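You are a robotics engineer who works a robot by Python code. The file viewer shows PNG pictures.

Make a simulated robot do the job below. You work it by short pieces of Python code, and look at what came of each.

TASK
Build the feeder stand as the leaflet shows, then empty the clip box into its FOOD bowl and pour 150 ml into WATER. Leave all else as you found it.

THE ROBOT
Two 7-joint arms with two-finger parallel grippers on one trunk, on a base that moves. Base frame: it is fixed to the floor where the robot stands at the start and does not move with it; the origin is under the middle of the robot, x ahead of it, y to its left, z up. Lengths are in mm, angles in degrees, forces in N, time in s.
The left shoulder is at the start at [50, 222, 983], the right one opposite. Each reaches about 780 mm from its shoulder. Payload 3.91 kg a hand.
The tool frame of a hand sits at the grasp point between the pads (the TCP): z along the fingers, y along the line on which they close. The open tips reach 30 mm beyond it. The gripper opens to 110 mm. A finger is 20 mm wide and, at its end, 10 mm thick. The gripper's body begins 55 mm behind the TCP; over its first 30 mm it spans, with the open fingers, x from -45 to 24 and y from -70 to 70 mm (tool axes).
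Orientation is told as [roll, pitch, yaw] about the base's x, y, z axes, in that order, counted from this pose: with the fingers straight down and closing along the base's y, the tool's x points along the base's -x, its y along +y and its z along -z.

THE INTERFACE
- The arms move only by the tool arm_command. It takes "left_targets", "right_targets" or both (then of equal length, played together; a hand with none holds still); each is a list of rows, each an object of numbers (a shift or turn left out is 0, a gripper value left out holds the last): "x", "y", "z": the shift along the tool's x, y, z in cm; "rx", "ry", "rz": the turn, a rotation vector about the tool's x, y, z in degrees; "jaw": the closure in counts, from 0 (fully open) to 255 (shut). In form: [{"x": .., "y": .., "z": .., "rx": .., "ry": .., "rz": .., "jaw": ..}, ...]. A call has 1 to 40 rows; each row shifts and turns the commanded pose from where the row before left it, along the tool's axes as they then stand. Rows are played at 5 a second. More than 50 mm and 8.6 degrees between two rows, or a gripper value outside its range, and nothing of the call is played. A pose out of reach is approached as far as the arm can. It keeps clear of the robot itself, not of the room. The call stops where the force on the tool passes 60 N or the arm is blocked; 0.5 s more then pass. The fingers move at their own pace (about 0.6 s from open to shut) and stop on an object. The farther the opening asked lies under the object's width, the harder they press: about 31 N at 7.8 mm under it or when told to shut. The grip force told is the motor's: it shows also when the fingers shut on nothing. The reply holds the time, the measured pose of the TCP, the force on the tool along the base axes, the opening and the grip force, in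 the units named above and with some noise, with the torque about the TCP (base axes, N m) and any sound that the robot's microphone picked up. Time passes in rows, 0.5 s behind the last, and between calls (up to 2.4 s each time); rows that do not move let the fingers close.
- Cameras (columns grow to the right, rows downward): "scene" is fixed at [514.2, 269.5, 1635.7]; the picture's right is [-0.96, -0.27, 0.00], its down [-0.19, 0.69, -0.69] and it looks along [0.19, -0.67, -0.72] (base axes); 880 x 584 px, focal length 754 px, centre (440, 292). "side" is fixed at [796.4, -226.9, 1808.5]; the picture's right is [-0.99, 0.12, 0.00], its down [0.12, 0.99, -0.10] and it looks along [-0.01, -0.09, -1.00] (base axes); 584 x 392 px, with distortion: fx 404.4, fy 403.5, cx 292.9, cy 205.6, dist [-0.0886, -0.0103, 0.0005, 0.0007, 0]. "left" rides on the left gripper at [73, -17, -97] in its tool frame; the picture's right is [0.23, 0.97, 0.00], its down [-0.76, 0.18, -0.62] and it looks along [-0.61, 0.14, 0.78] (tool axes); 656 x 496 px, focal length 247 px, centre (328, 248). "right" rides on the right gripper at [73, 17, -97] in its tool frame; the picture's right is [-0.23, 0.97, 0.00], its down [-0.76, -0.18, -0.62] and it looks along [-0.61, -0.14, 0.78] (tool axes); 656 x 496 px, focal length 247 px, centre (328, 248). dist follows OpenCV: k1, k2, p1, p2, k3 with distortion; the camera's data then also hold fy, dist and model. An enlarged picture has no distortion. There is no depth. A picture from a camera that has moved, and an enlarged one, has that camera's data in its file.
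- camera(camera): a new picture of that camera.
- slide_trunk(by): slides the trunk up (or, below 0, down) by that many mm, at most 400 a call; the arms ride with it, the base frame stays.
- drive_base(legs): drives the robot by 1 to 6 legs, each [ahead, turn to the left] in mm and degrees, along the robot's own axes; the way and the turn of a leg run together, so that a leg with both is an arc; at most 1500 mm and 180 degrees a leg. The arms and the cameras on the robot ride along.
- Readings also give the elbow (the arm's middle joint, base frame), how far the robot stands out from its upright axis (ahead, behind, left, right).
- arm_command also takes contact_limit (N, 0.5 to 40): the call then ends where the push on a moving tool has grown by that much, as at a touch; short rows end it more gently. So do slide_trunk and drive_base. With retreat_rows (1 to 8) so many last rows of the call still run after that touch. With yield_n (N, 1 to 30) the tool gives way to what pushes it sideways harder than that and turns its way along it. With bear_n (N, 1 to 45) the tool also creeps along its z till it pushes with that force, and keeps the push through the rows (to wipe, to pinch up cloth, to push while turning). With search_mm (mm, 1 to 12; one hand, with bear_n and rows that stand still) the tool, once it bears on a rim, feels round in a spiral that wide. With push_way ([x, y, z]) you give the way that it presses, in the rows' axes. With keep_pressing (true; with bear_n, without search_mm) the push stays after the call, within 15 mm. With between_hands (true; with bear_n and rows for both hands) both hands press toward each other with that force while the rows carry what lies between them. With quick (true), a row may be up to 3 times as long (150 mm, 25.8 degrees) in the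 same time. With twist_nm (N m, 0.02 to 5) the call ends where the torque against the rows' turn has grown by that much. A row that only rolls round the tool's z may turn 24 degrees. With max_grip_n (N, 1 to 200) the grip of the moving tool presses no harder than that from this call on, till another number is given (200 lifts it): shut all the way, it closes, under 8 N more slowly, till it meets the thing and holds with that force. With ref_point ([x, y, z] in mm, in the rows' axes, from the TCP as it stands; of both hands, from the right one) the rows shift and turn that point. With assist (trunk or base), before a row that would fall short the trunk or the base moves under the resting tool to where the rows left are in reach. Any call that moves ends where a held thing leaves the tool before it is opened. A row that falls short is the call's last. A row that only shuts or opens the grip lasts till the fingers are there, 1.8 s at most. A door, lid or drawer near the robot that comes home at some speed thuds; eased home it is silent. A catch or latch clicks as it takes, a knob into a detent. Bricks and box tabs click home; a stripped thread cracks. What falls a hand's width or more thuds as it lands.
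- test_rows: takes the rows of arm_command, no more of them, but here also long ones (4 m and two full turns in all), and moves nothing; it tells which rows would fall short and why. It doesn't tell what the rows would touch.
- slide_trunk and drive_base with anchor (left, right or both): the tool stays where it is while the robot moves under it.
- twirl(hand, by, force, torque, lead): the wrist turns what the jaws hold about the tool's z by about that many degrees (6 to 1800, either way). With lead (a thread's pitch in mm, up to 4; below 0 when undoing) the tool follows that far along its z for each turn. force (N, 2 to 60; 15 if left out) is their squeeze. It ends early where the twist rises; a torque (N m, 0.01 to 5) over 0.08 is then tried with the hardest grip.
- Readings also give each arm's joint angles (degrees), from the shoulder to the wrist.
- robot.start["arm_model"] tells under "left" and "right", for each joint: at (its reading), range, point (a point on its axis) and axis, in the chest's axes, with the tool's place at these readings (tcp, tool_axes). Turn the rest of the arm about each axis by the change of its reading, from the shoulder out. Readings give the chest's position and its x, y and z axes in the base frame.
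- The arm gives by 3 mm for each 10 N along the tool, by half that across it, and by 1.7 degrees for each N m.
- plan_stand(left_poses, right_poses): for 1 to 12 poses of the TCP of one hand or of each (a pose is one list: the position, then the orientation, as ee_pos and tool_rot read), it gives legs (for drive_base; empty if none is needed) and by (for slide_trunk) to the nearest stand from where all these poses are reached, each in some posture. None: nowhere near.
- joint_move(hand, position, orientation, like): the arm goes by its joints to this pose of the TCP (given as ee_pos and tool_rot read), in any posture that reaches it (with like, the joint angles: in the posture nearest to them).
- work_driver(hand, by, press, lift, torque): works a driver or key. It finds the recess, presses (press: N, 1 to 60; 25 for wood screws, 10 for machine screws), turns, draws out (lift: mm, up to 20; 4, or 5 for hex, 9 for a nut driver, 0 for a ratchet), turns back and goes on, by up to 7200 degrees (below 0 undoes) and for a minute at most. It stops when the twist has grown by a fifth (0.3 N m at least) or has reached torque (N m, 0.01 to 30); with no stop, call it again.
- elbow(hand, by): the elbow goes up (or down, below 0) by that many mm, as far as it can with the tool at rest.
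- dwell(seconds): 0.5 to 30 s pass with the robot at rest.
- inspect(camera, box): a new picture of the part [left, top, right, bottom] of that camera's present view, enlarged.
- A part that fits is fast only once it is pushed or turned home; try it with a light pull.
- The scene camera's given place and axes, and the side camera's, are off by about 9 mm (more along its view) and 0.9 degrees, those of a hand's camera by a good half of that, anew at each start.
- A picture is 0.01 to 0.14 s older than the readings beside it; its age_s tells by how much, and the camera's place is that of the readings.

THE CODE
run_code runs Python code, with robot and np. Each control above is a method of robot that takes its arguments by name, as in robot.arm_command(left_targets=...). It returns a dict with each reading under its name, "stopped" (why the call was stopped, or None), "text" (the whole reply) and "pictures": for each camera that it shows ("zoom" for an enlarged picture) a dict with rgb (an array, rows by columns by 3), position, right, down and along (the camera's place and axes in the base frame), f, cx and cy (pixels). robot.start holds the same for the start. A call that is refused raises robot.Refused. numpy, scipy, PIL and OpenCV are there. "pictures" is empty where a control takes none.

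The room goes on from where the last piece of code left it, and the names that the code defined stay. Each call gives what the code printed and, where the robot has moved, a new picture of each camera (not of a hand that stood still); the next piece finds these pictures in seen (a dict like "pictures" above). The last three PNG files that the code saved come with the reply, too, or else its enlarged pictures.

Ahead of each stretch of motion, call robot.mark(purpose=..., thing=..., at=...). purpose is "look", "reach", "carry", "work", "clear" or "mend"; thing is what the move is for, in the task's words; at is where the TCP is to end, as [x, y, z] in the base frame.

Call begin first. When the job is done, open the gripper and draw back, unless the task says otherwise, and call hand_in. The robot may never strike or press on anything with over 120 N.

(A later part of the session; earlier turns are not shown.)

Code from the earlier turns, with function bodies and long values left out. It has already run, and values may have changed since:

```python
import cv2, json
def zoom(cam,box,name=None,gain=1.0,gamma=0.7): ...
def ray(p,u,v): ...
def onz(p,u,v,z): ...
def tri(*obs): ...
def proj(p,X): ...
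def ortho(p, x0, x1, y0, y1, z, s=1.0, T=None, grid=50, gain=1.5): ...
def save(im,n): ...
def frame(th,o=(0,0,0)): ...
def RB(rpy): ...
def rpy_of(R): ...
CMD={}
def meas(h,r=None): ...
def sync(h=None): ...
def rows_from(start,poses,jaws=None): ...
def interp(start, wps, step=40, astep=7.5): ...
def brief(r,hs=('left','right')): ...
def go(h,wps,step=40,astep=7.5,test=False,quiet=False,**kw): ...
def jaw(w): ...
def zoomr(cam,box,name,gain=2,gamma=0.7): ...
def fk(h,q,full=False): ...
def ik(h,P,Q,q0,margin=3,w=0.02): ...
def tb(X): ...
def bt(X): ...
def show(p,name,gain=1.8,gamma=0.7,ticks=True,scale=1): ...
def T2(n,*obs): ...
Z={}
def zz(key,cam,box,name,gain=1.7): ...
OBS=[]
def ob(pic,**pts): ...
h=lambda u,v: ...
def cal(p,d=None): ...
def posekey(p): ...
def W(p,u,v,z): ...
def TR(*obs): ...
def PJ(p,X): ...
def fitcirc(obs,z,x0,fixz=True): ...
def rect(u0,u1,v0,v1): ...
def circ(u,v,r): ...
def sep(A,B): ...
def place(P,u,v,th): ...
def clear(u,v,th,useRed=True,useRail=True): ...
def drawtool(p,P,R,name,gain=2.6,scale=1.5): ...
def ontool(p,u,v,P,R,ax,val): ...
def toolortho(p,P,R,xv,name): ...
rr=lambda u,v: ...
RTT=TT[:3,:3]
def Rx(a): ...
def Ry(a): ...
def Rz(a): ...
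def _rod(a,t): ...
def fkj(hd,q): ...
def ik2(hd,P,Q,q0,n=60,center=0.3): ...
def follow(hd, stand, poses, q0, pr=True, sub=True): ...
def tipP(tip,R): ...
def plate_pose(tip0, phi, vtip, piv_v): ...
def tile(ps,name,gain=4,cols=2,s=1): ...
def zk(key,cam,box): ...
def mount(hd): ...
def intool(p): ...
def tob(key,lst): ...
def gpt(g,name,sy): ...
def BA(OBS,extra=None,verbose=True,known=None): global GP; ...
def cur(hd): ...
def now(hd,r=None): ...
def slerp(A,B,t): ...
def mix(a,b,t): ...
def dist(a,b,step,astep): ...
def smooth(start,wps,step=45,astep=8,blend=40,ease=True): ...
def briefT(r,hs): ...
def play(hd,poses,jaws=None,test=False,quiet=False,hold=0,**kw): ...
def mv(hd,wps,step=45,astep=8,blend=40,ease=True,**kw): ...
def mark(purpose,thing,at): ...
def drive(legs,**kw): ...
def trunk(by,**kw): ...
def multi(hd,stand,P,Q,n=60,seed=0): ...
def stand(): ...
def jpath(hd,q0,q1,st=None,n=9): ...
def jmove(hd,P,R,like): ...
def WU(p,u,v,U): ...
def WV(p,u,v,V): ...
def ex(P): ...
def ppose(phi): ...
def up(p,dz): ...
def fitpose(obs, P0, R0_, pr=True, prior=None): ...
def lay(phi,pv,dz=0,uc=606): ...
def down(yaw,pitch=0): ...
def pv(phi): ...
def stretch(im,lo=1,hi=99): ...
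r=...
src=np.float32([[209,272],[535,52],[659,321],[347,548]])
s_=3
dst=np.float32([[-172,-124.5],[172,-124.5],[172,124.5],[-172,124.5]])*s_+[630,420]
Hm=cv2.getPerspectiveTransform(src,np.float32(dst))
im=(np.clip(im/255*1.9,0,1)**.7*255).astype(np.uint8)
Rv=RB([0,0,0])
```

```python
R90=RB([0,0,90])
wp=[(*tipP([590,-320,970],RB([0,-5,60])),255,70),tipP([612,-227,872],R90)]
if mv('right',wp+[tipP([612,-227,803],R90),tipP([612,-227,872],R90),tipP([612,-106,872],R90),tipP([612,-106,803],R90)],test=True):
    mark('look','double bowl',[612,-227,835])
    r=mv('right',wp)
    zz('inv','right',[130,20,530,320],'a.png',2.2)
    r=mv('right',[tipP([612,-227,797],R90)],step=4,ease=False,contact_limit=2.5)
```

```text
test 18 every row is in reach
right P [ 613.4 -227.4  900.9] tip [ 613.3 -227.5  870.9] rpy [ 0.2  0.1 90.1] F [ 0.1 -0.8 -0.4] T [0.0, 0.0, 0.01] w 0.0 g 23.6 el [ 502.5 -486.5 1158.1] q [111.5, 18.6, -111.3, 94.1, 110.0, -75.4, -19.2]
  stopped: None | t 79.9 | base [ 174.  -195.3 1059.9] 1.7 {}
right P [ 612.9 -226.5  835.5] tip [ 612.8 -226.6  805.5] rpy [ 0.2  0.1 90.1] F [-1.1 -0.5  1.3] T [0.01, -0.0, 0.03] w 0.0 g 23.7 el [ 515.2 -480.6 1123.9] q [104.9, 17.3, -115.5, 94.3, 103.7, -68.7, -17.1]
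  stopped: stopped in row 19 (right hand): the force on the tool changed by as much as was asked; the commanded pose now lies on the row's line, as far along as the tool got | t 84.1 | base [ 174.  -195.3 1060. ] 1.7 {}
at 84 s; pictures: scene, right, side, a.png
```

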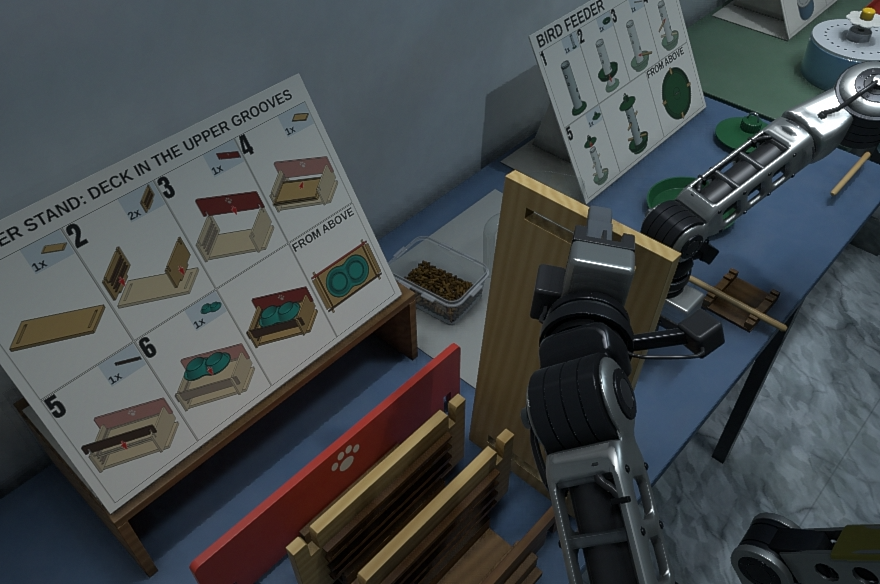

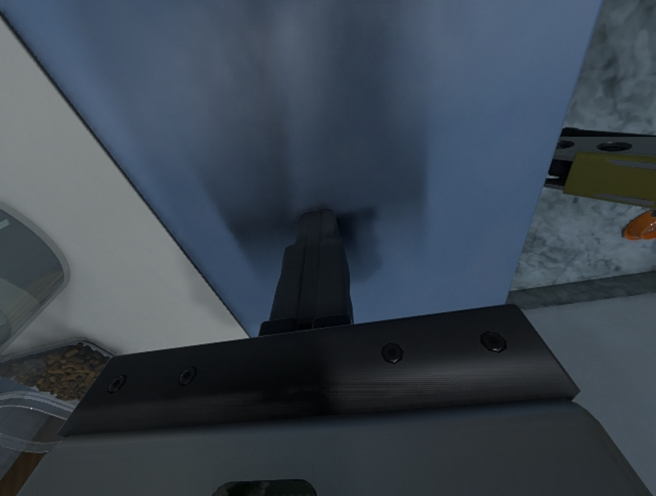

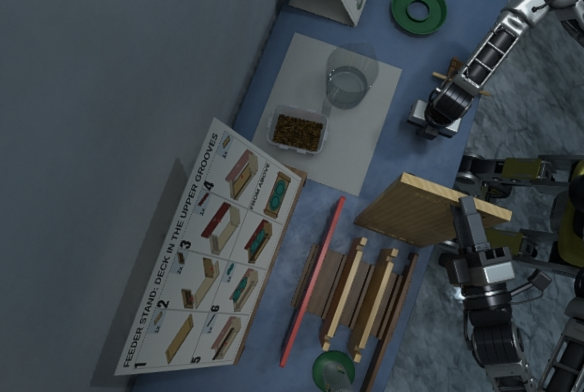

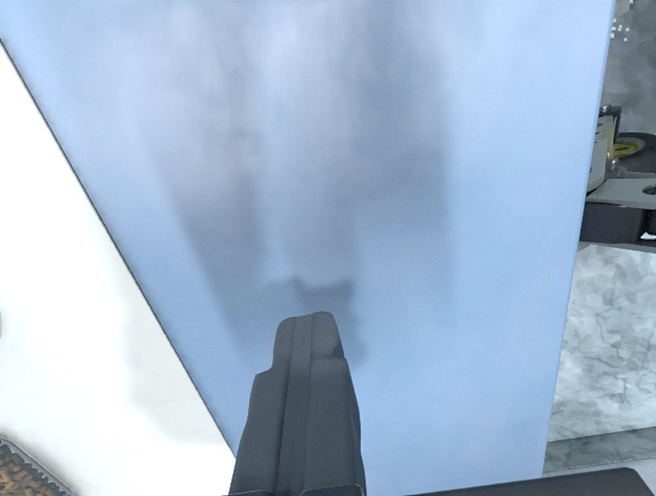

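```python
p=tipP([612,-227,810],R90)
r=play('right',[p]*10,[255]+[jaw(w) for w in (15,28,38,46,52,58,63,68,73)],hold=3);print(r.get('right_mean force'))
```

```text
right P [ 611.2 -226.8  840.3] tip [ 611.3 -226.7  810.3] rpy [-0.1 -0.2 90. ] F [0.6 0.2 0.4] T [0.02, 0.01, -0.01] w 63.7 g 0.2 el [ 513.9 -482.5 1128.3] q [105.3, 17.8, -115.1, 95.0, 103.7, -68.9, -16.8]
  stopped: None | t 96.6 | base [ 174.  -195.3 1060.1] 1.7 {}
[0.03, -0.08, -0.51]
at 97 s; pictures: scene, right, side
```

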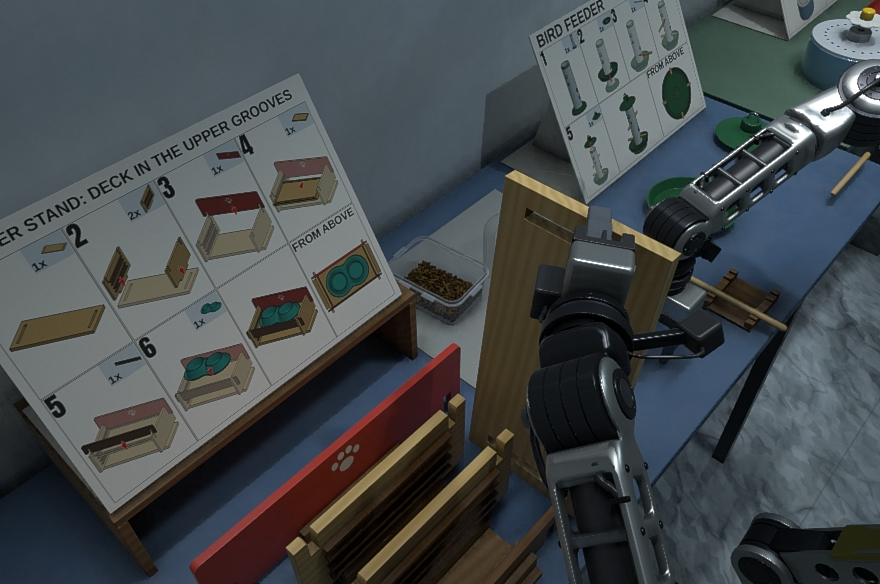

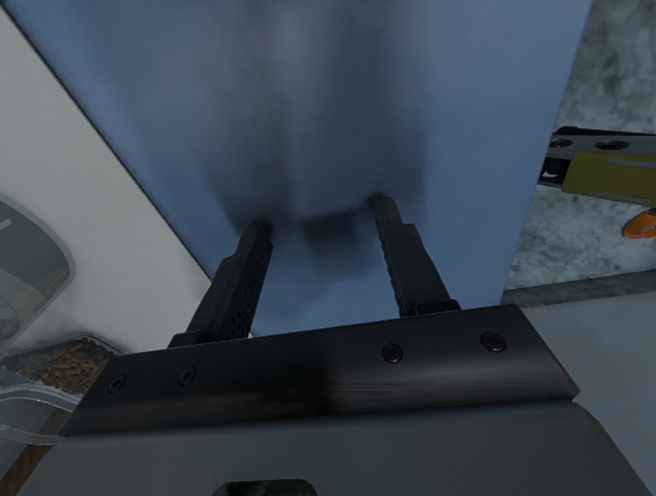

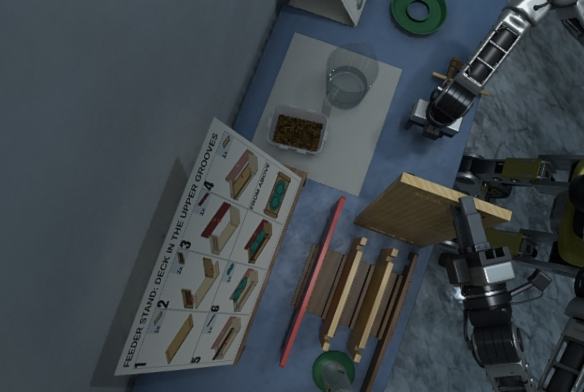

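```python
mark('look','double bowl',[612,-106,840])
r=mv('right',[(*tipP([612,-227,868],R90),jaw(25),14),(*tipP([612,-106,868],R90),None,14),tipP([612,-106,853],R90)],step=35)
r=mv('right',[tipP([612,-106,809],R90)],step=5,ease=False,contact_limit=2.5)
if not r['stopped']:
    ps=[tipP([612,-106,809+0.2*i],R90) for i in range(1,7)]
    r=play('right',ps,[jaw(w) for w in (38,48,55,61,67,73)],hold=3);print(r.get('right_mean force'))
```

```text
right P [ 611.2 -105.9  883.6] tip [ 611.2 -105.8  853.6] rpy [ 0.  -0.2 90. ] F [ 0.7 -1.3  0.5] T [0.01, -0.02, 0.03] w 24.9 g 0.1 el [ 516.5 -371.2 1132.6] q [105.4, -3.1, -108.2, 74.2, 110.5, -76.5, -15.8]
  stopped: None | t 98.8 | base [ 174.  -195.3 1060.3] 1.7 {}
right P [ 612.  -106.6  837.9] tip [ 612.  -106.5  807.9] rpy [-0.1 -0.2 90. ] F [-0.2 -0.4  1.1] T [0.01, 0.03, 0.03] w 24.9 g 0.1 el [ 519.3 -365.4 1109.9] q [101.7, -4.2, -112.0, 73.9, 108.3, -71.7, -15.4]
  stopped: None | t 101.1 | base [ 174.  -195.3 1060. ] 1.7 {}
right P [ 612.1 -106.8  840.4] tip [ 612.1 -106.5  810.4] rpy [-0.1 -0.5 90.2] F [-0.5  0.1  0.6] T [-0.01, 0.03, 0.0] w 63.9 g 0.0 el [ 521.  -370.1 1111.1] q [101.7, -4.0, -111.8, 74.0, 108.3, -71.7, -15.4]
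  stopped: None | t 113.5 | base [ 174.  -195.3 1060. ] 1.7 {}
[0.2, 0.03, -0.55]
at 114 s; pictures: scene, right, side
```

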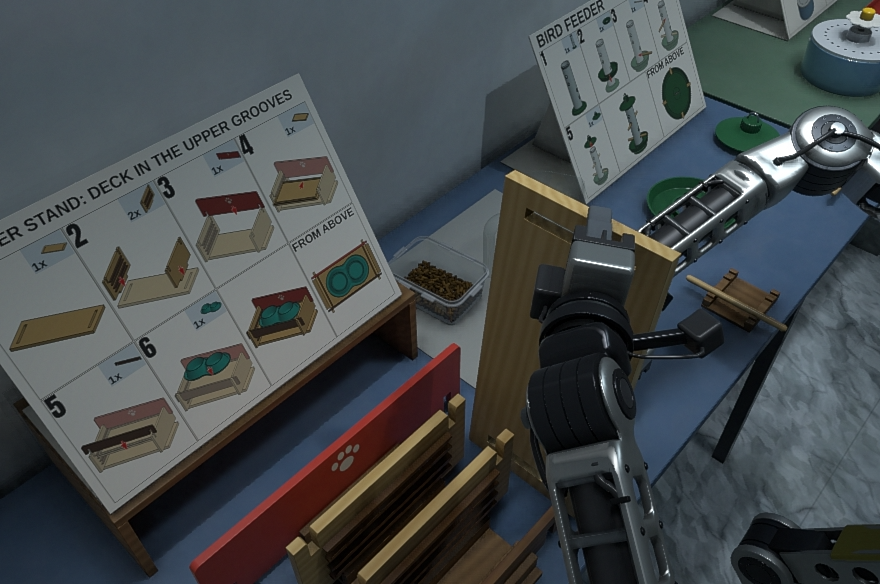

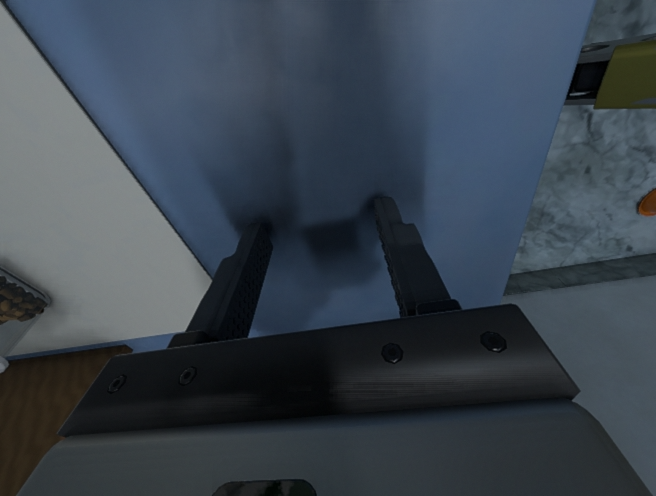

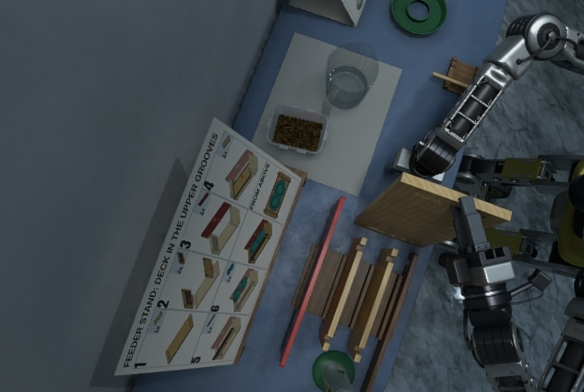

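```python
wp=[(*tipP([612,-106.5,866],R90),jaw(40),10),(*tipP([612,-140,880],RB([0,0,45])),jaw(66),20),(*tipP([612,-166.7,868],Rv),None,8),tipP([612,-166.7,854],Rv)]
if mv('right',wp+[tipP([612,-166.7,815],Rv)],test=True):
    mark('reach','double bowl',[612,-166.7,845])
    r=mv('right',wp,step=35)
    r=mv('right',[tipP([612,-166.7,815],Rv)],step=5,ease=False,contact_limit=2.5)
    if not r['stopped']:
        r=play('right',[cur('right')]*3,[jaw(42),255,255],hold=2);print(r.get('right_mean force'))
```

```text
test 15 every row is in reach
right P [ 612.3 -166.6  884.3] tip [ 612.2 -166.5  854.3] rpy [ 0.2  0.1 -0.1] F [ 0.3  0.1 -0.1] T [-0.0, 0.02, -0.03] w 66.0 g 0.1 el [ 502.  -411.3 1180.9] q [115.7, 4.2, -120.6, 85.9, 120.3, -66.3, 70.0]
  stopped: None | t 118.8 | base [ 174.  -195.3 1060.3] 1.7 {}
right P [ 612.3 -167.6  844.4] tip [ 612.3 -167.5  814.4] rpy [0.2 0.1 0.1] F [-0.1 -0.2  0.2] T [-0.03, 0.01, -0.03] w 66.0 g 0.1 el [ 511.3 -410.4 1157.3] q [111.3, 3.4, -122.7, 86.0, 116.6, -62.5, 71.3]
  stopped: None | t 120.7 | base [ 174.  -195.3 1060.3] 1.7 {}
right P [ 612.  -167.5  844.9] tip [ 612.  -167.4  814.9] rpy [0.2 0.1 0.1] F [0.1 0.5 0.6] T [-0.01, 0.0, -0.02] w 41.3 g 30.9 el [ 511.3 -410.4 1157.3] q [111.3, 3.4, -122.6, 85.7, 116.7, -62.8, 71.2]
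  stopped: None | t 122.3 | base [ 174.  -195.3 1060.3] 1.7 {}
[-0.14, -0.03, 0.43]
at 122 s; pictures: scene, right, side
```

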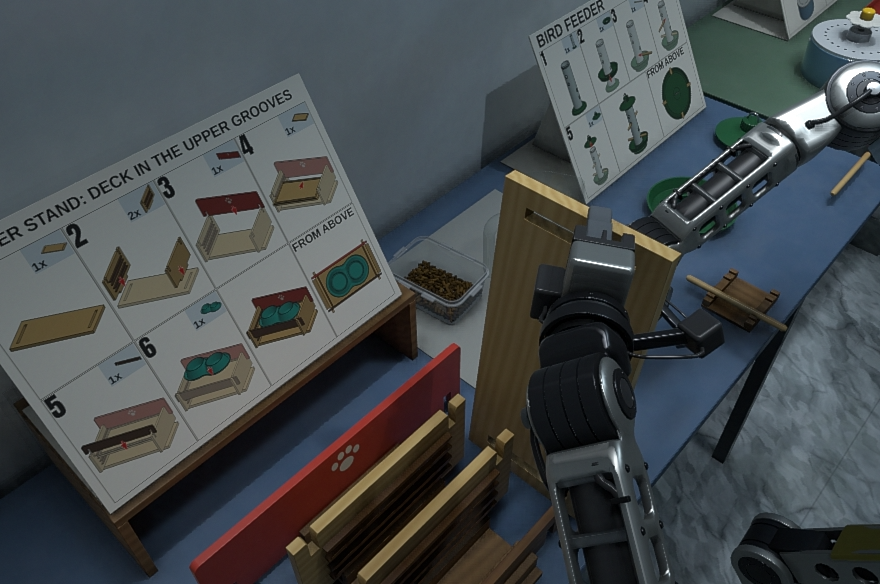

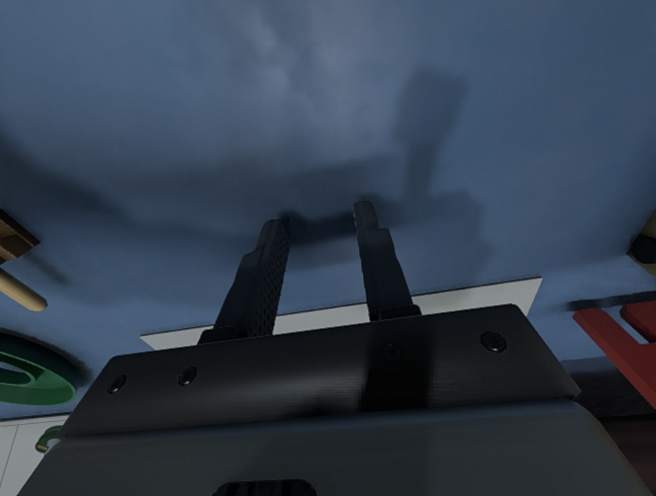

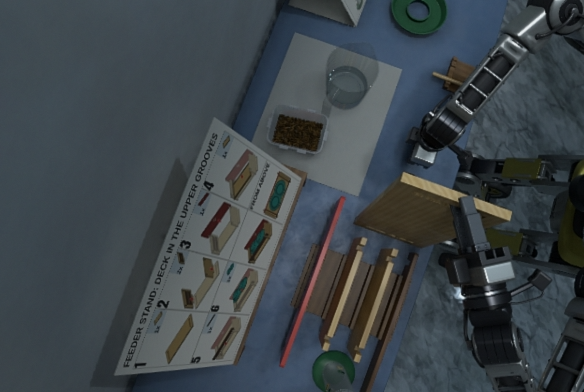

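```python
BOWL_TIP_ABOVE_FOOT=814.9-801
for tgt in ([520,-620,1080],[540,-600,1050]):
    wp=[(np.array([612,-167,960.]),Rv,None,50),(np.array(tgt,float),Rv)]
    if mv('right',wp,test=True):
        mark('carry','double bowl',tgt);r=mv('right',wp,step=35,hold=6);print(r.get('right_mean force'));break
```

```text
test 14 every row is in reach
right P [ 517.5 -620.2 1080.4] tip [ 517.4 -620.1 1050.4] rpy [0.2 0.1 0.1] F [ 1.5 -0.3 -0.7] T [-0.0, -0.01, 0.02] w 41.3 g 30.9 el [ 274.6 -704.4 1140. ] q [166.3, 76.6, -136.3, 99.7, 109.8, -115.9, 22.7]
  stopped: None | t 127.2 | base [ 174.  -195.3 1061.5] 1.7 {}
[-0.22, 0.07, -0.92]
at 127 s; pictures: scene, right, side
```

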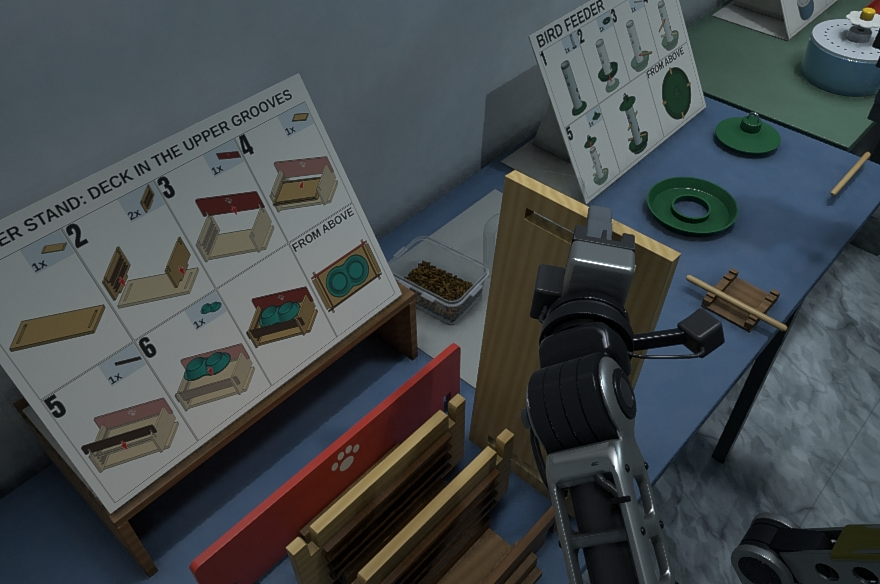

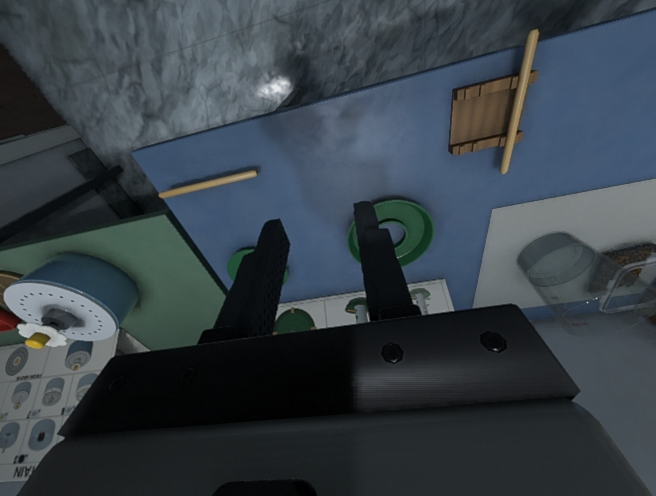

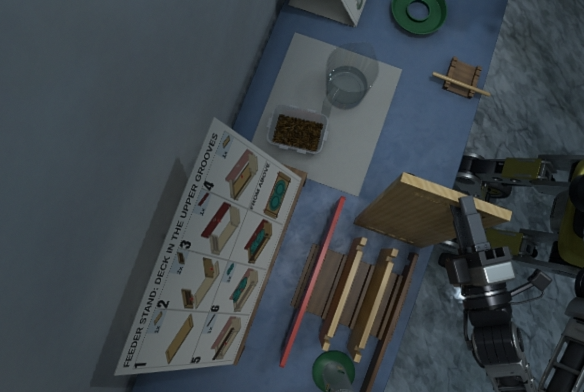

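```python
mark('carry','base plate',lay(0,60,0,605)[0])
arc=[lay(a,pv(a),dz,605) for a,dz in ((82,.5),(78,.5),(73,.5),(68,.3),(63,0),(58,0),(53,0),(48,0),(43,0),(38,0),(33,0),(28,0),(23,0),(18,0),(14,0),(10,0),(7,0),(5,0),(4,0))]
r=play('left',arc,hold=2)
```

```text
left P [ 579.7 -327.8  857.5] tip [ 595.1 -329.5  831.8] rpy [ -4.1 -30.7   1.9] F [-0.8 -2.3 -3.6] T [0.12, 0.11, 0.03] w 22.1 g 30.5 el [ 494.9  -49.6 1128.1] q [106.1, -13.3, -110.3, 91.5, 73.4, -70.3, 110.0]
  stopped: None | t 131.8 | base [ 174.  -195.3 1058.5] 1.7 {}
at 132 s; pictures: scene, left, side
```

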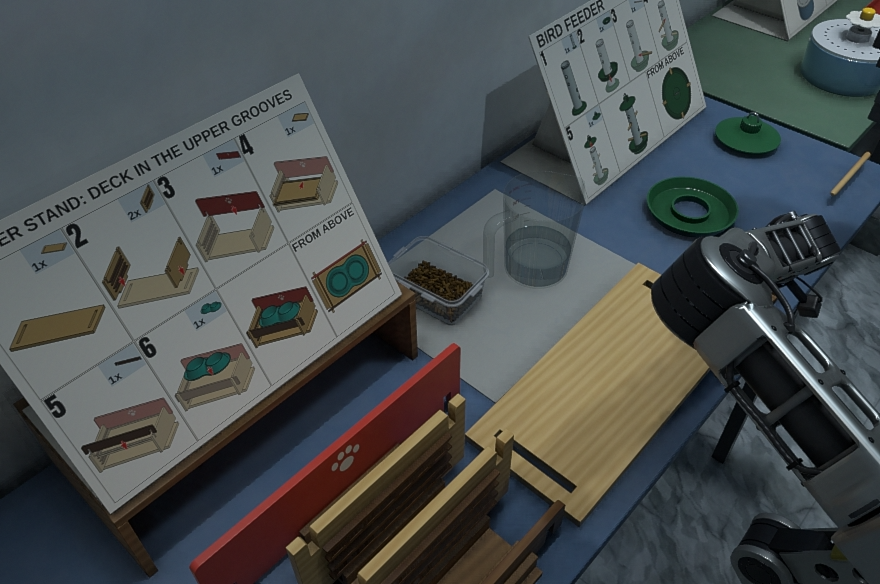

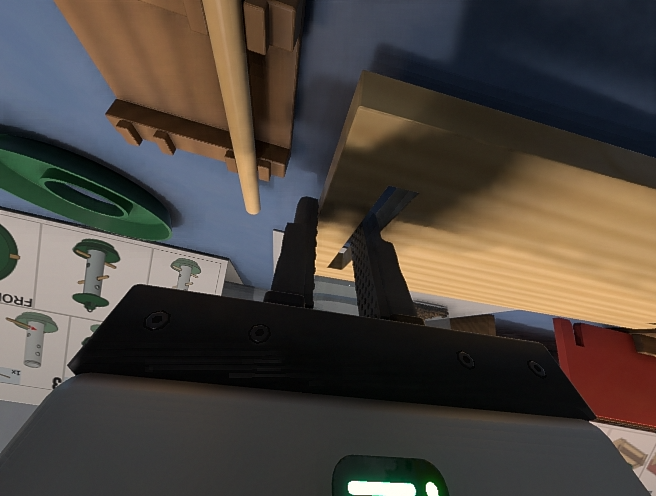

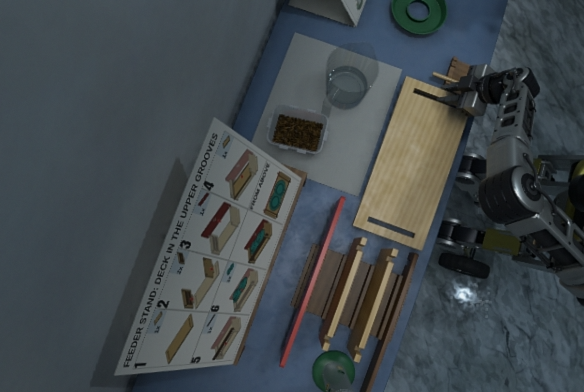

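```python
r=play('left',[lay(a,pv(a),dz,605) for a,dz in ((3,0),(2,0),(1.2,0),(.6,.3),(0,.6))],hold=2);print(r.get('left_mean force'))
```

```text
left P [ 581.4 -328.   834.3] tip [ 596.7 -328.   808.5] rpy [  0.  -30.8  -0.1] F [ 1.3 -1.7  2.8] T [-0.22, 0.08, -0.04] w 22.1 g 31.4 el [ 494.9  -65.1 1115.2] q [103.6, -16.3, -112.6, 88.0, 73.0, -71.7, 108.7]
  stopped: None | t 133.2 | base [ 174.  -195.3 1057.7] 1.7 {}
[0.26, -1.54, 4.07]
at 133 s; pictures: scene, left, side
```

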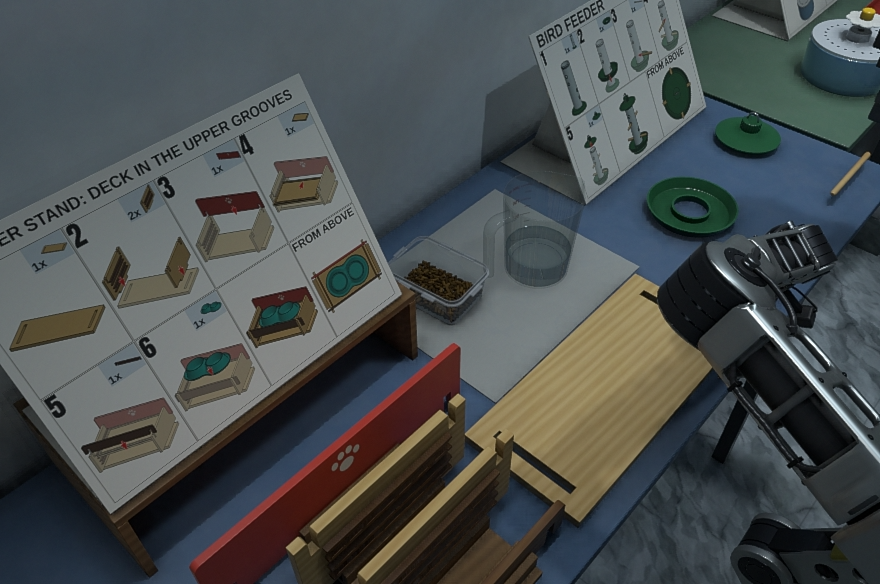

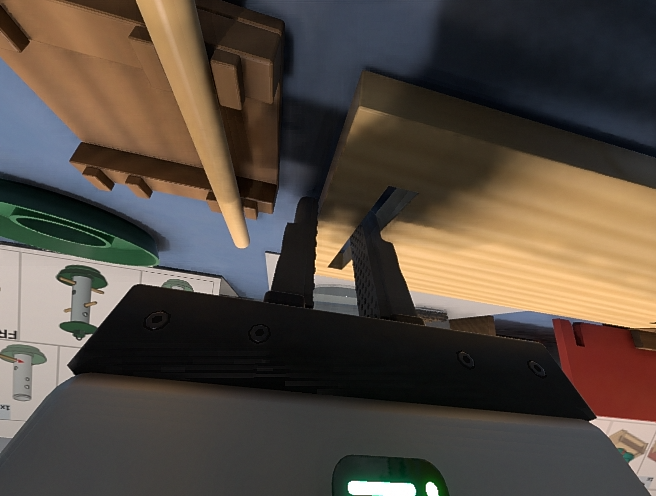

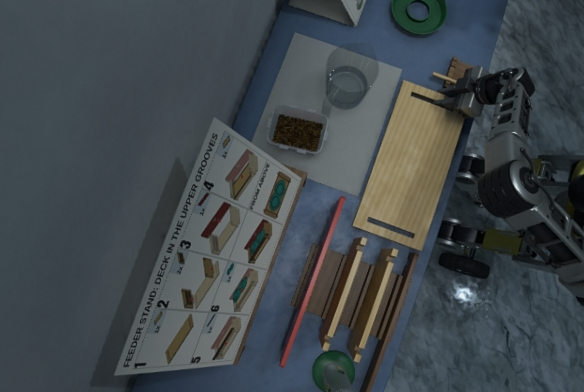

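```python
P,R=cur('left');Pm=now('left')[0];print(P,Pm)
mark('clear','base plate',P+[0,0,30])
P1=np.array([P[0],Pm[1]-0.3,P[2]+1])
r=play('left',[(P1,R)],[jaw(25.2)],hold=1,quiet=True)
r=mv('left',[(P1+[0,0,22],R)],step=5,ease=False,contact_limit=4)
if not r['stopped']:
    wp=[(P1+[0,0,110],R,None,50),(np.array([600,-60,1020.]),RB([0,-12,-35]),jaw(40),120),(np.array([606.9,213.2,1030.]),down(-90),None,25),(np.array([606.9,213.2,990.]),down(-90))]
    if mv('left',wp+[(np.array([606.9,213.2,948.]),down(-90))],test=True):
        mark('reach','side panel',[606.9,213.2,948]);r=mv('left',wp)
```

```text
[ 580.7 -330.1  833.8] [ 581.4 -328.   834.3]
left P [ 581.2 -326.1  853.7] tip [ 596.3 -325.7  827.8] rpy [  0.8 -30.3  -0.3] F [-0.3 -0.   1.1] T [-0.04, -0.01, 0.0] w 25.0 g 0.1 el [ 492.6  -62.4 1124.4] q [105.3, -15.4, -110.2, 88.5, 75.2, -73.8, 106.8]
  stopped: None | t 136.2 | base [ 174.  -195.3 1057.6] 1.7 {}
test 18 every row is in reach
left P [606.3 215.8 988.3] tip [606.3 216.  958.3] rpy [ -0.1   0.5 -90. ] F [-0.2 -0.2 -0.3] T [-0.01, 0.0, -0.01] w 39.9 g 0.2 el [ 340.9  294.8 1103.7] q [109.1, 66.2, -93.3, 88.3, 97.0, -104.8, -68.9]
  stopped: None | t 139.9 | base [ 174.  -195.3 1060.5] 1.7 {}
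at 140 s; pictures: scene, left, side
```

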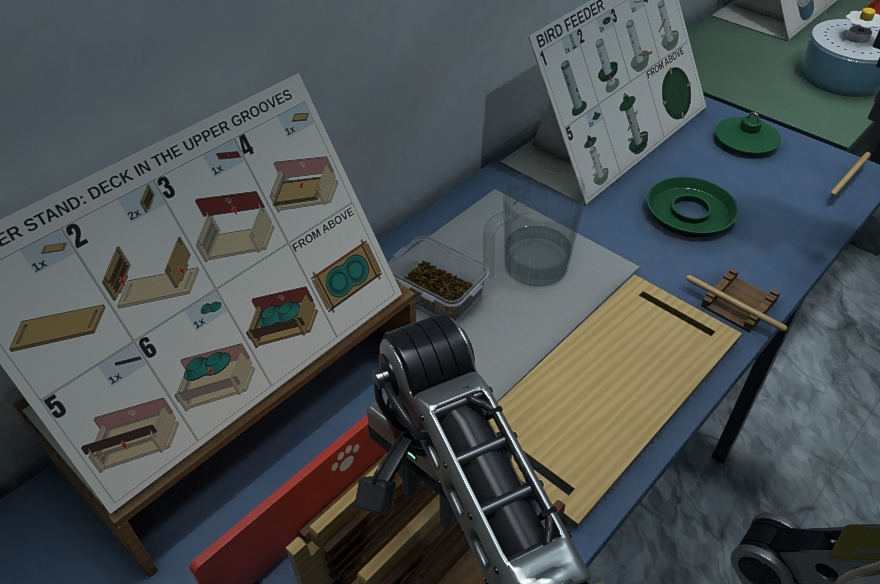

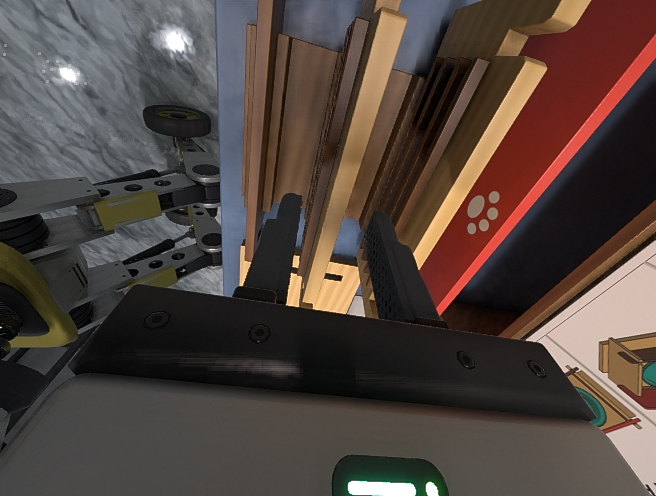

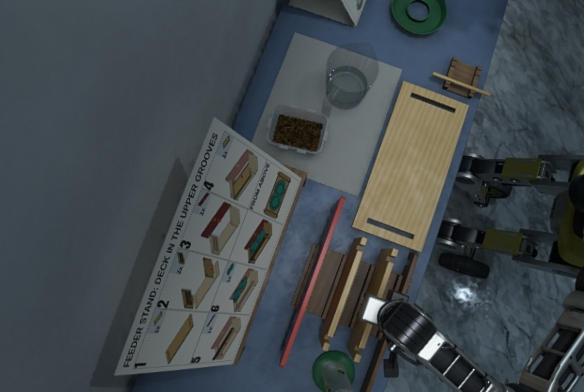

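```python
sync('left')
zz('b1','side',[385,70,485,137],'a.png',1.6)
zz('b2','side',[345,195,445,262],'b.png',1.6)
zz('b3','scene',[615,262,760,358],'c.png',1.6)
```

```text
at 140 s; pictures: a.png, b.png, c.png
```

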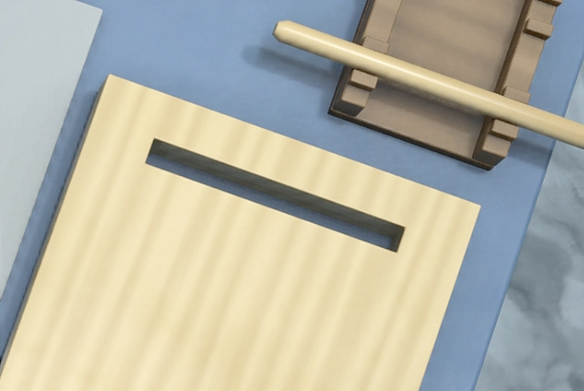

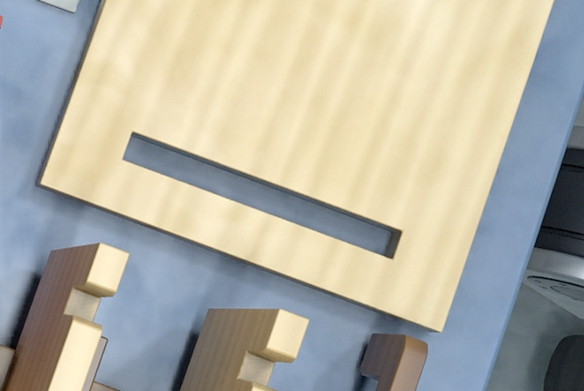

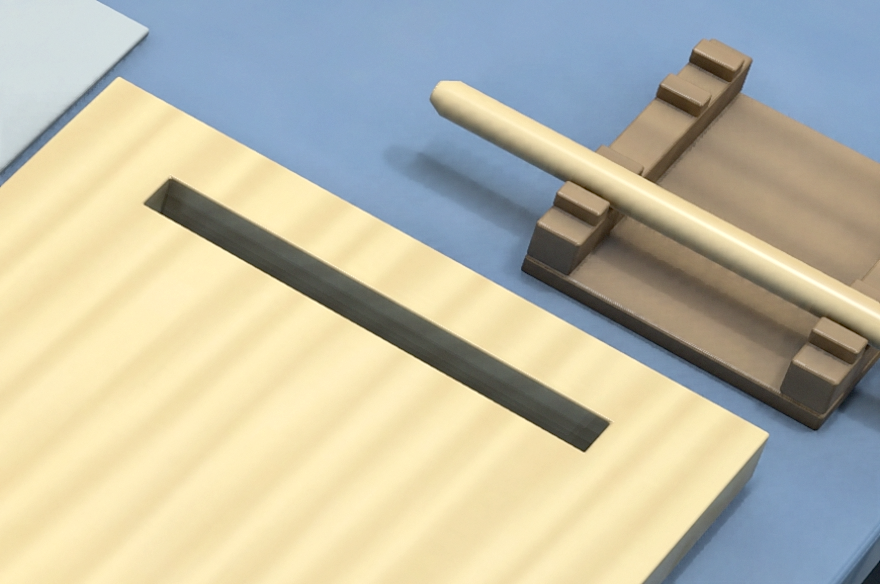

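```python
zz('l4a','left',[320,0,460,106],'a.png',2)
zz('l4b','left',[270,215,390,305],'b.png',2)
zz('l4c','left',[400,0,600,150],'c.png',2)
```

```text
at 140 s; pictures: a.png, b.png, c.png
```

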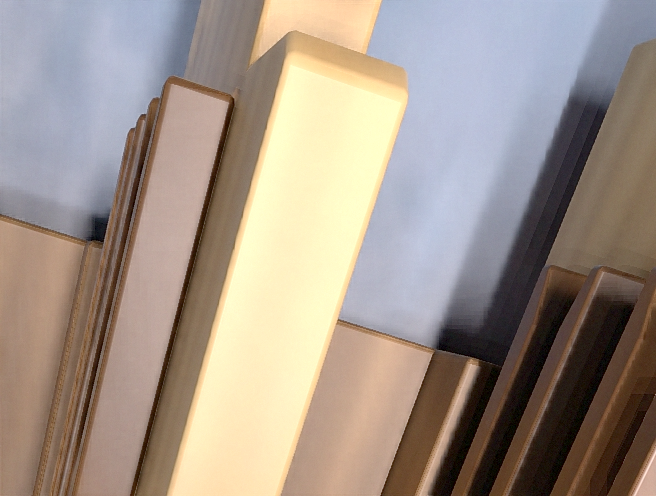

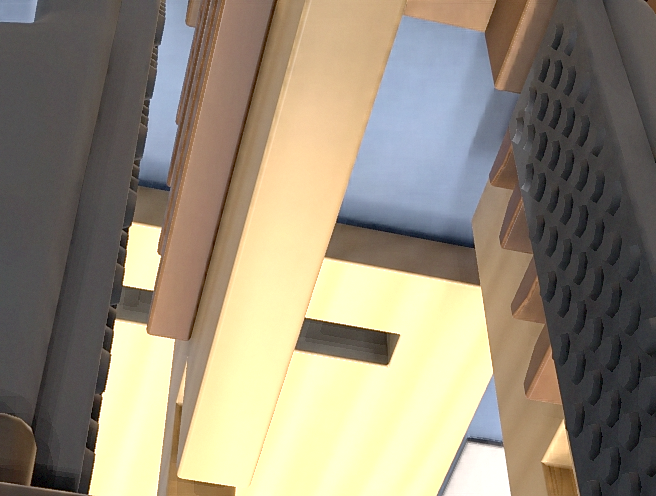

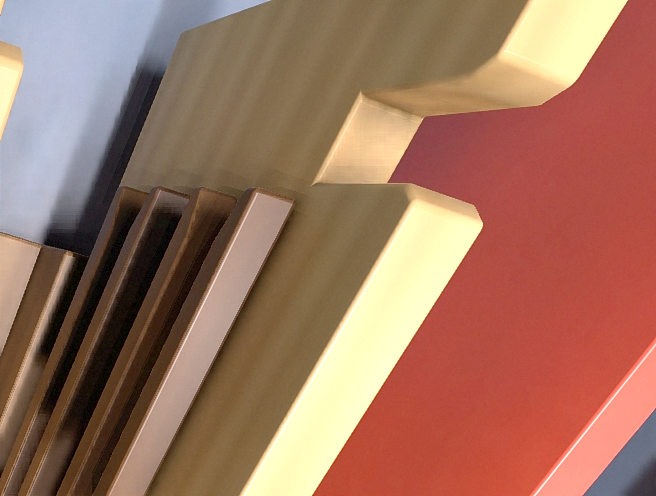

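```python
ob(Z['b1'],b2BR=(109,74),b2FR=(480,206),s2RBR=(154,138),s2RBL=(145,163),s2RFR=(405,226),s2RFL=(396,253),papNR=(101,10),holdBL=(328,112),holdFL=(490,170))
ob(Z['b3'],b2BR=(119,76),b2FR=(768,433),s2RBR=(171,177),s2RBL=(143,204),s2RFR=(610,423),s2RFL=(585,452),papNR=(149,31),holdBL=(521,270),holdFL=(817,430))
ob(Z['b2'],s2LBR=(133,132),s2LBL=(122,158),s2LFR=(402,230),s2LFL=(392,260),b2BL=(41,184),b2FL=(442,332))
ob(Z['l4b'],s2LBL=(400,333),s2LBR=(388,365))
ob(Z['l4c'],BLno=(361,91),BLni=(313,184))
def ex2(P):
    r=ex(P);z=lambda n:P[n][2]
    r+=[(z(n)-z('baseFL'))/.3 for n in ['b2BR','b2FR','s2RBR','s2RBL','s2RFR','s2RFL','s2LBL','s2LBR']]
    r+=[(np.linalg.norm(P['s2LBL']-P['s2RBR'])-np.linalg.norm(P['slotLBL']-P['slotRBR']))/.4]
    return r
PT=BA(OBS,ex2)
for k,v in PT.items():
    if k[0] in 'AB' or '2' in k or 'ris' in k: print(k,tb(v),end='; ')
zt=PT['baseFL'][2];print()
for k,uv in [('b2',(402,230)),('b2',(392,260)),('b2',(133,132)),('b2',(122,158)),('b2',(41,184)),('b2',(442,332))]: print(W(Z[k],*uv,zt))
print('panel top');
for k,uv in [('l4a',(284,62)),('l4a',(407,101)),('l4a',(170,494)),('l4a',(287,494)),('l4b',(179,478)),('l4b',(252,486))]: print(W(Z[k],*uv,943.5))
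print('ribs')
for uv in [(441,362),(468,390),(470,402),(484,446),(484,456),(500,502),(501,511),(510,552),(510,561)]: print(uv,WU(Z['sc2'],*uv,671),WU(Z['sc2'],*uv,663))
```

```text
rms 0.4720697463485684 G [  9.5  56.1  29.4  23.5  46.2  25.3 -65.2]
scene [-7.81, -2.04, 1.45, 0.53, -0.46, 0.22] [1.13, 1.12, 1.05, 0.07, 0.07, 0.06]
side [-1.42, -0.19, 8.54, 0.35, 0.04, -0.07] [1.67, 1.51, 1.16, 0.09, 0.11, 0.07]
left [-4.82, -1.76, -0.65, 0.12, 0.35, -0.15] [0.18, 0.42, 0.7, 0.09, 0.07, 0.05]
right [5.47, -6.25, -1.09, 0.02, -0.25, -0.07] [0.21, 0.43, 0.7, 0.11, 0.08, 0.05]
tool res [-0.2  0.1 -0.5  0.2 -0.7 -0.6 -0.1 -0.9  0.2 -0.   0.2 -0.1 -0.1  0.3
  0.2  0.3 -1.   0.1  0.  -0.1 -0.4  0.5  0.1  0.4  0.2  0.  -0.2  0.1
  0.1 -0.2  0.2 -0.3  0.2 -0.4 -0.2 -0.4 -0.2 -0.3 -0.2 -0.1]
ALF [601.1 337.5 943.9]; ALK [613.  337.9 944. ]; ALbot [600.4 337.8 826.3]; ALni [600.9 309.1 916.3]; ALno [601.  320.9 916. ]; ARF [601.4  88.6 943.3]; ARK [612.8  88.4 944. ]; BLF [671.2 337.9 943.7]; BLK [682.6 338.  944.2]; BLni [671.1 309.3 916. ]; BLno [671.2 321.1 915.7]; BRF [671.3  88.6 943.1]; BRK [682.6  88.5 944. ]; BRbot [670.8  89.2 825.2]; BRni [670.9 117.3 915.8]; BRno [671.1 105.3 915.5]; b2BR [ 694.4 -335.6  818.8]; b2FR [ 515.5 -335.2  818.8]; risFL [838.5 436.5 801. ]; risFR [838.5 425.3 801.1]; s2LBL [666.3  41.3 818.6]; s2LBR [666.1  28.9 818.8]; s2RBL [ 665.3 -301.   818.7]; s2RBR [ 665.3 -313.8  818.7]; s2RFL [ 544.4 -300.9  818.8]; s2RFR [ 544.6 -313.5  818.7]; 
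[545.2  28.6 818.7]
[545.2  42.1 818.7]
[665.8  28.9 818.7]
[666.5  41.  818.7]
[695.1  63.3 818.7]
[515.8  63.5 818.7]
panel top
[601.7 306.7 943.5]
[613.4 306.9 943.5]
[602.  272.4 943.5]
[614.1 275.3 943.5]
[602.  118.7 943.5]
[613.7 119.5 943.5]
ribs
(441, 362) [671.  306.3 912.5] [663.  310.4 930.2]
(468, 390) [671.  302.7 896.7] [663.  307.  914.8]
(470, 402) [671.  302.9 892.5] [663.  307.2 910.7]
(484, 446) [671.  302.4 874.9] [663.  306.7 893.5]
(484, 456) [671.  302.9 871.7] [663.  307.1 890.4]
(500, 502) [671.  302.1 852.1] [663.  306.3 871.3]
(501, 511) [671.  302.3 848.9] [663.  306.6 868.1]
(510, 552) [671.  302.6 832.4] [663.  306.8 852. ]
(510, 561) [671.  303.  829.3] [663.  307.3 849. ]
at 140 s; pictures: none, as the robot has not moved
```

```python
def camtool(hd):
    p=robot.camera(camera=hd)['pictures'][hd];t,rg,dn,al=mount(hd)
    R=np.array([p['right'],p['down'],p['along']]).T@np.array([rg,dn,al]);U,_,Vt=np.linalg.svd(R);R=U@Vt
    return RTT.T@(p['position']-R@t),RTT.T@R
def sync2(hd):
    a=now(hd);b=camtool(hd);P,R=mix(a,b,.5);CMD[hd]=(RTT@P,RTT@R);return P,R
print(camtool('left')[0],rpy_of(camtool('left')[1]),now('left')[0]);sync2('left')
mark('reach','side panel',[607.4,213,948.5])
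r=mv('left',[(np.array([607.4,213,948.5]),down(-90),jaw(30))],step=15)
r=play('left',[cur('left')],[255],hold=2)
```

```text
[605.4 215.4 987.3] [ -0.3   0.4 -90. ] [606.3 215.8 988.3]
left P [608.7 211.1 949.7] tip [608.6 211.  919.7] rpy [ -0.2  -0.2 -89.9] F [ 0.2 -0.2  0.5] T [-0.03, 0.01, -0.02] w 30.0 g 0.0 el [ 336.9  300.5 1093.3] q [104.4, 67.5, -94.0, 90.6, 95.9, -99.3, -68.2]
  stopped: None | t 141.2 | base [ 174.  -195.3 1060.5] 1.7 {}
left P [608.7 211.1 949.8] tip [608.7 211.  919.8] rpy [ -0.   -0.2 -89.8] F [ 1.   0.9 -0.8] T [-0.01, -0.06, -0.01] w 11.5 g 31.0 el [ 336.2  297.3 1090. ] q [104.4, 67.6, -94.0, 90.8, 95.8, -99.2, -68.2]
  stopped: None | t 142.1 | base [ 174.  -195.3 1060.5] 1.7 {}
at 142 s; pictures: scene, left, side
```

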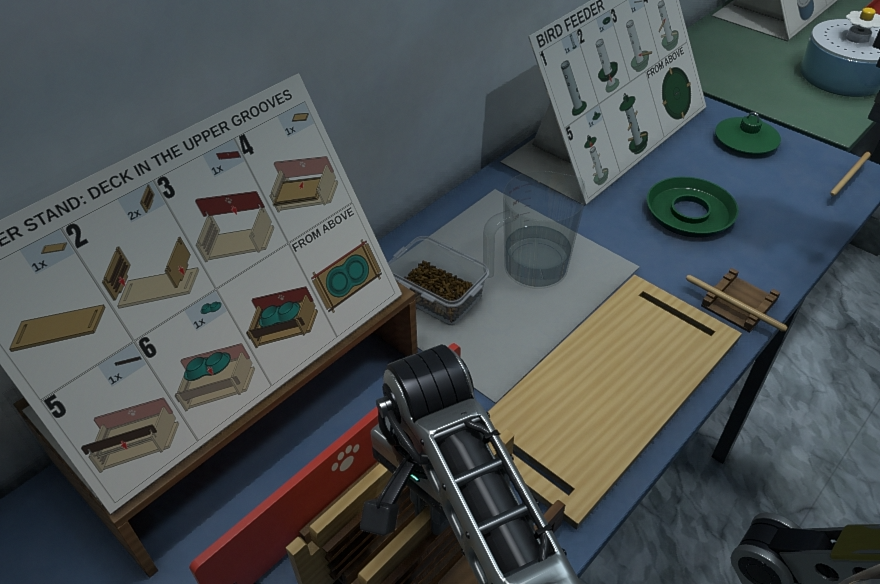

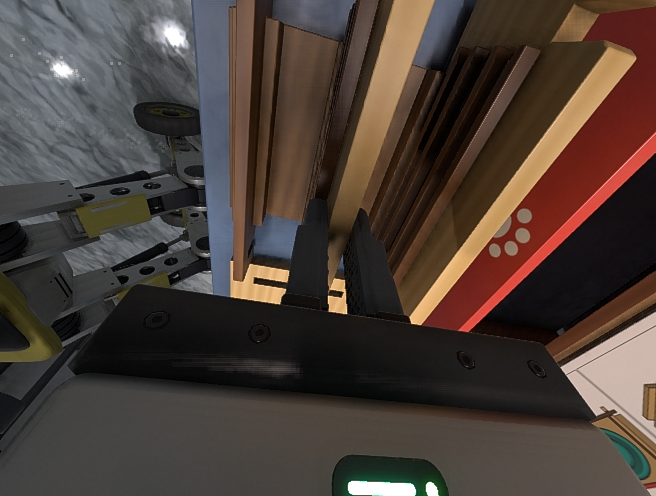

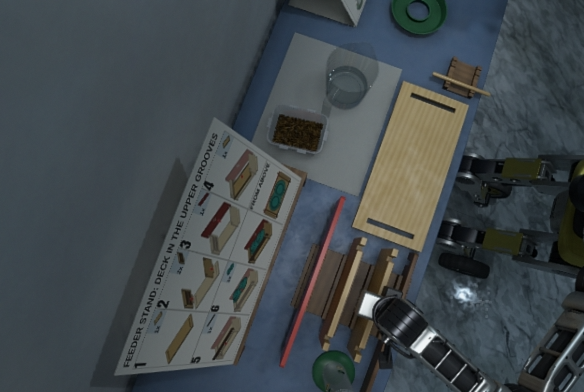

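```python
P,R=sync2('left');print(P,rpy_of(R))
SL=np.array([605.7,35.2]);SR=np.array([604.9,-307.3]);YB=0.12
wp=[(P+[0,0,45],R,None,10),(np.array([607,205,1104.]),down(-90),None,25),(np.array([604,90,1104.]),down(-20),None,40),(np.array([SL[0]+1.5,SL[1],1070.]),down(YB),None,25),(np.array([SL[0]+1.5,SL[1],975.]),down(YB))]
if mv('left',wp,test=True):
    mark('carry','side panel',[SL[0],SL[1],942])
    ps,js=smooth((P+[0,0,16],R),wp,step=35)
    r=play('left',[(P+[0,0,5],R),(P+[0,0,16],R)]+ps,hold=4);print(r.get('left_mean force'),cur('left')[0])
```

```text
[608.2 211.  949.7] [  0.   -0.2 -89.9]
test 18 every row is in reach
left P [607.2  37.2 973.9] tip [607.2  37.2 943.9] rpy [-0.1  0.  -0.1] F [-0.1 -0.7 -3.2] T [0.03, -0.02, 0.0] w 11.5 g 30.8 el [ 393.4  233.1 1179.5] q [125.2, 45.5, -117.1, 100.6, 113.6, -85.3, 46.5]
  stopped: None | t 147.2 | base [ 174.  -195.3 1060.4] 1.7 {}
[-0.29, 0.15, -3.2] [607.2  35.2 975. ]
at 147 s; pictures: scene, left, side
```

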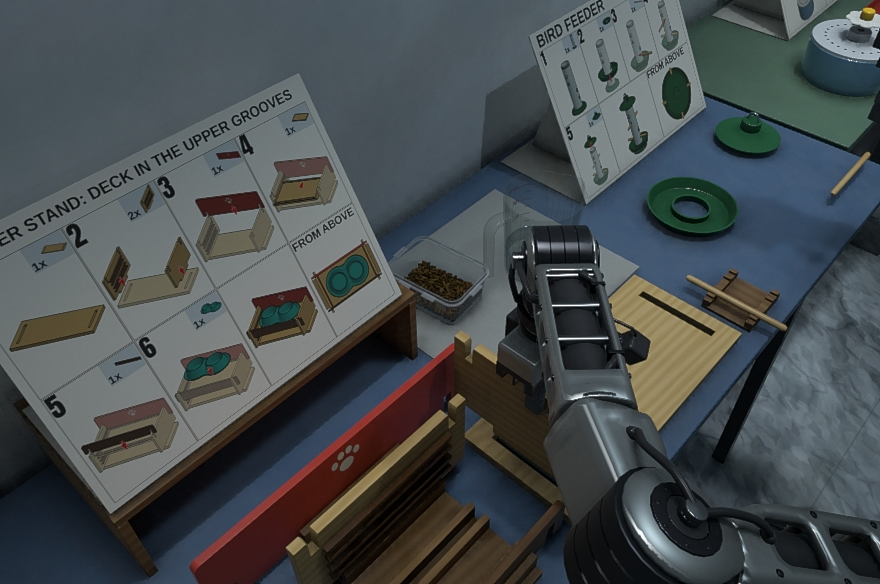

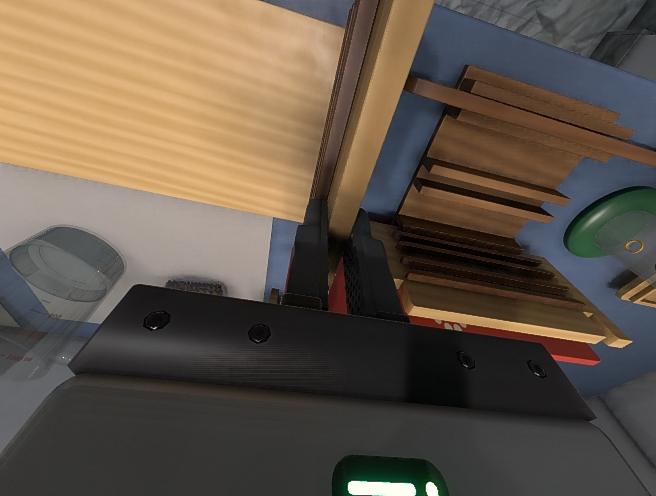

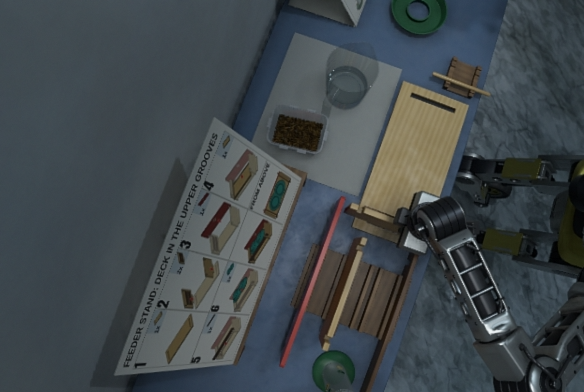

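```python
zz('q1','scene',[440,322,580,415],'a.png',2)
zz('q2','scene',[450,405,590,498],'b.png',2.4)
zz('q3','side',[338,190,428,250],'c.png',2)
```

```text
at 147 s; pictures: a.png, b.png, c.png
```

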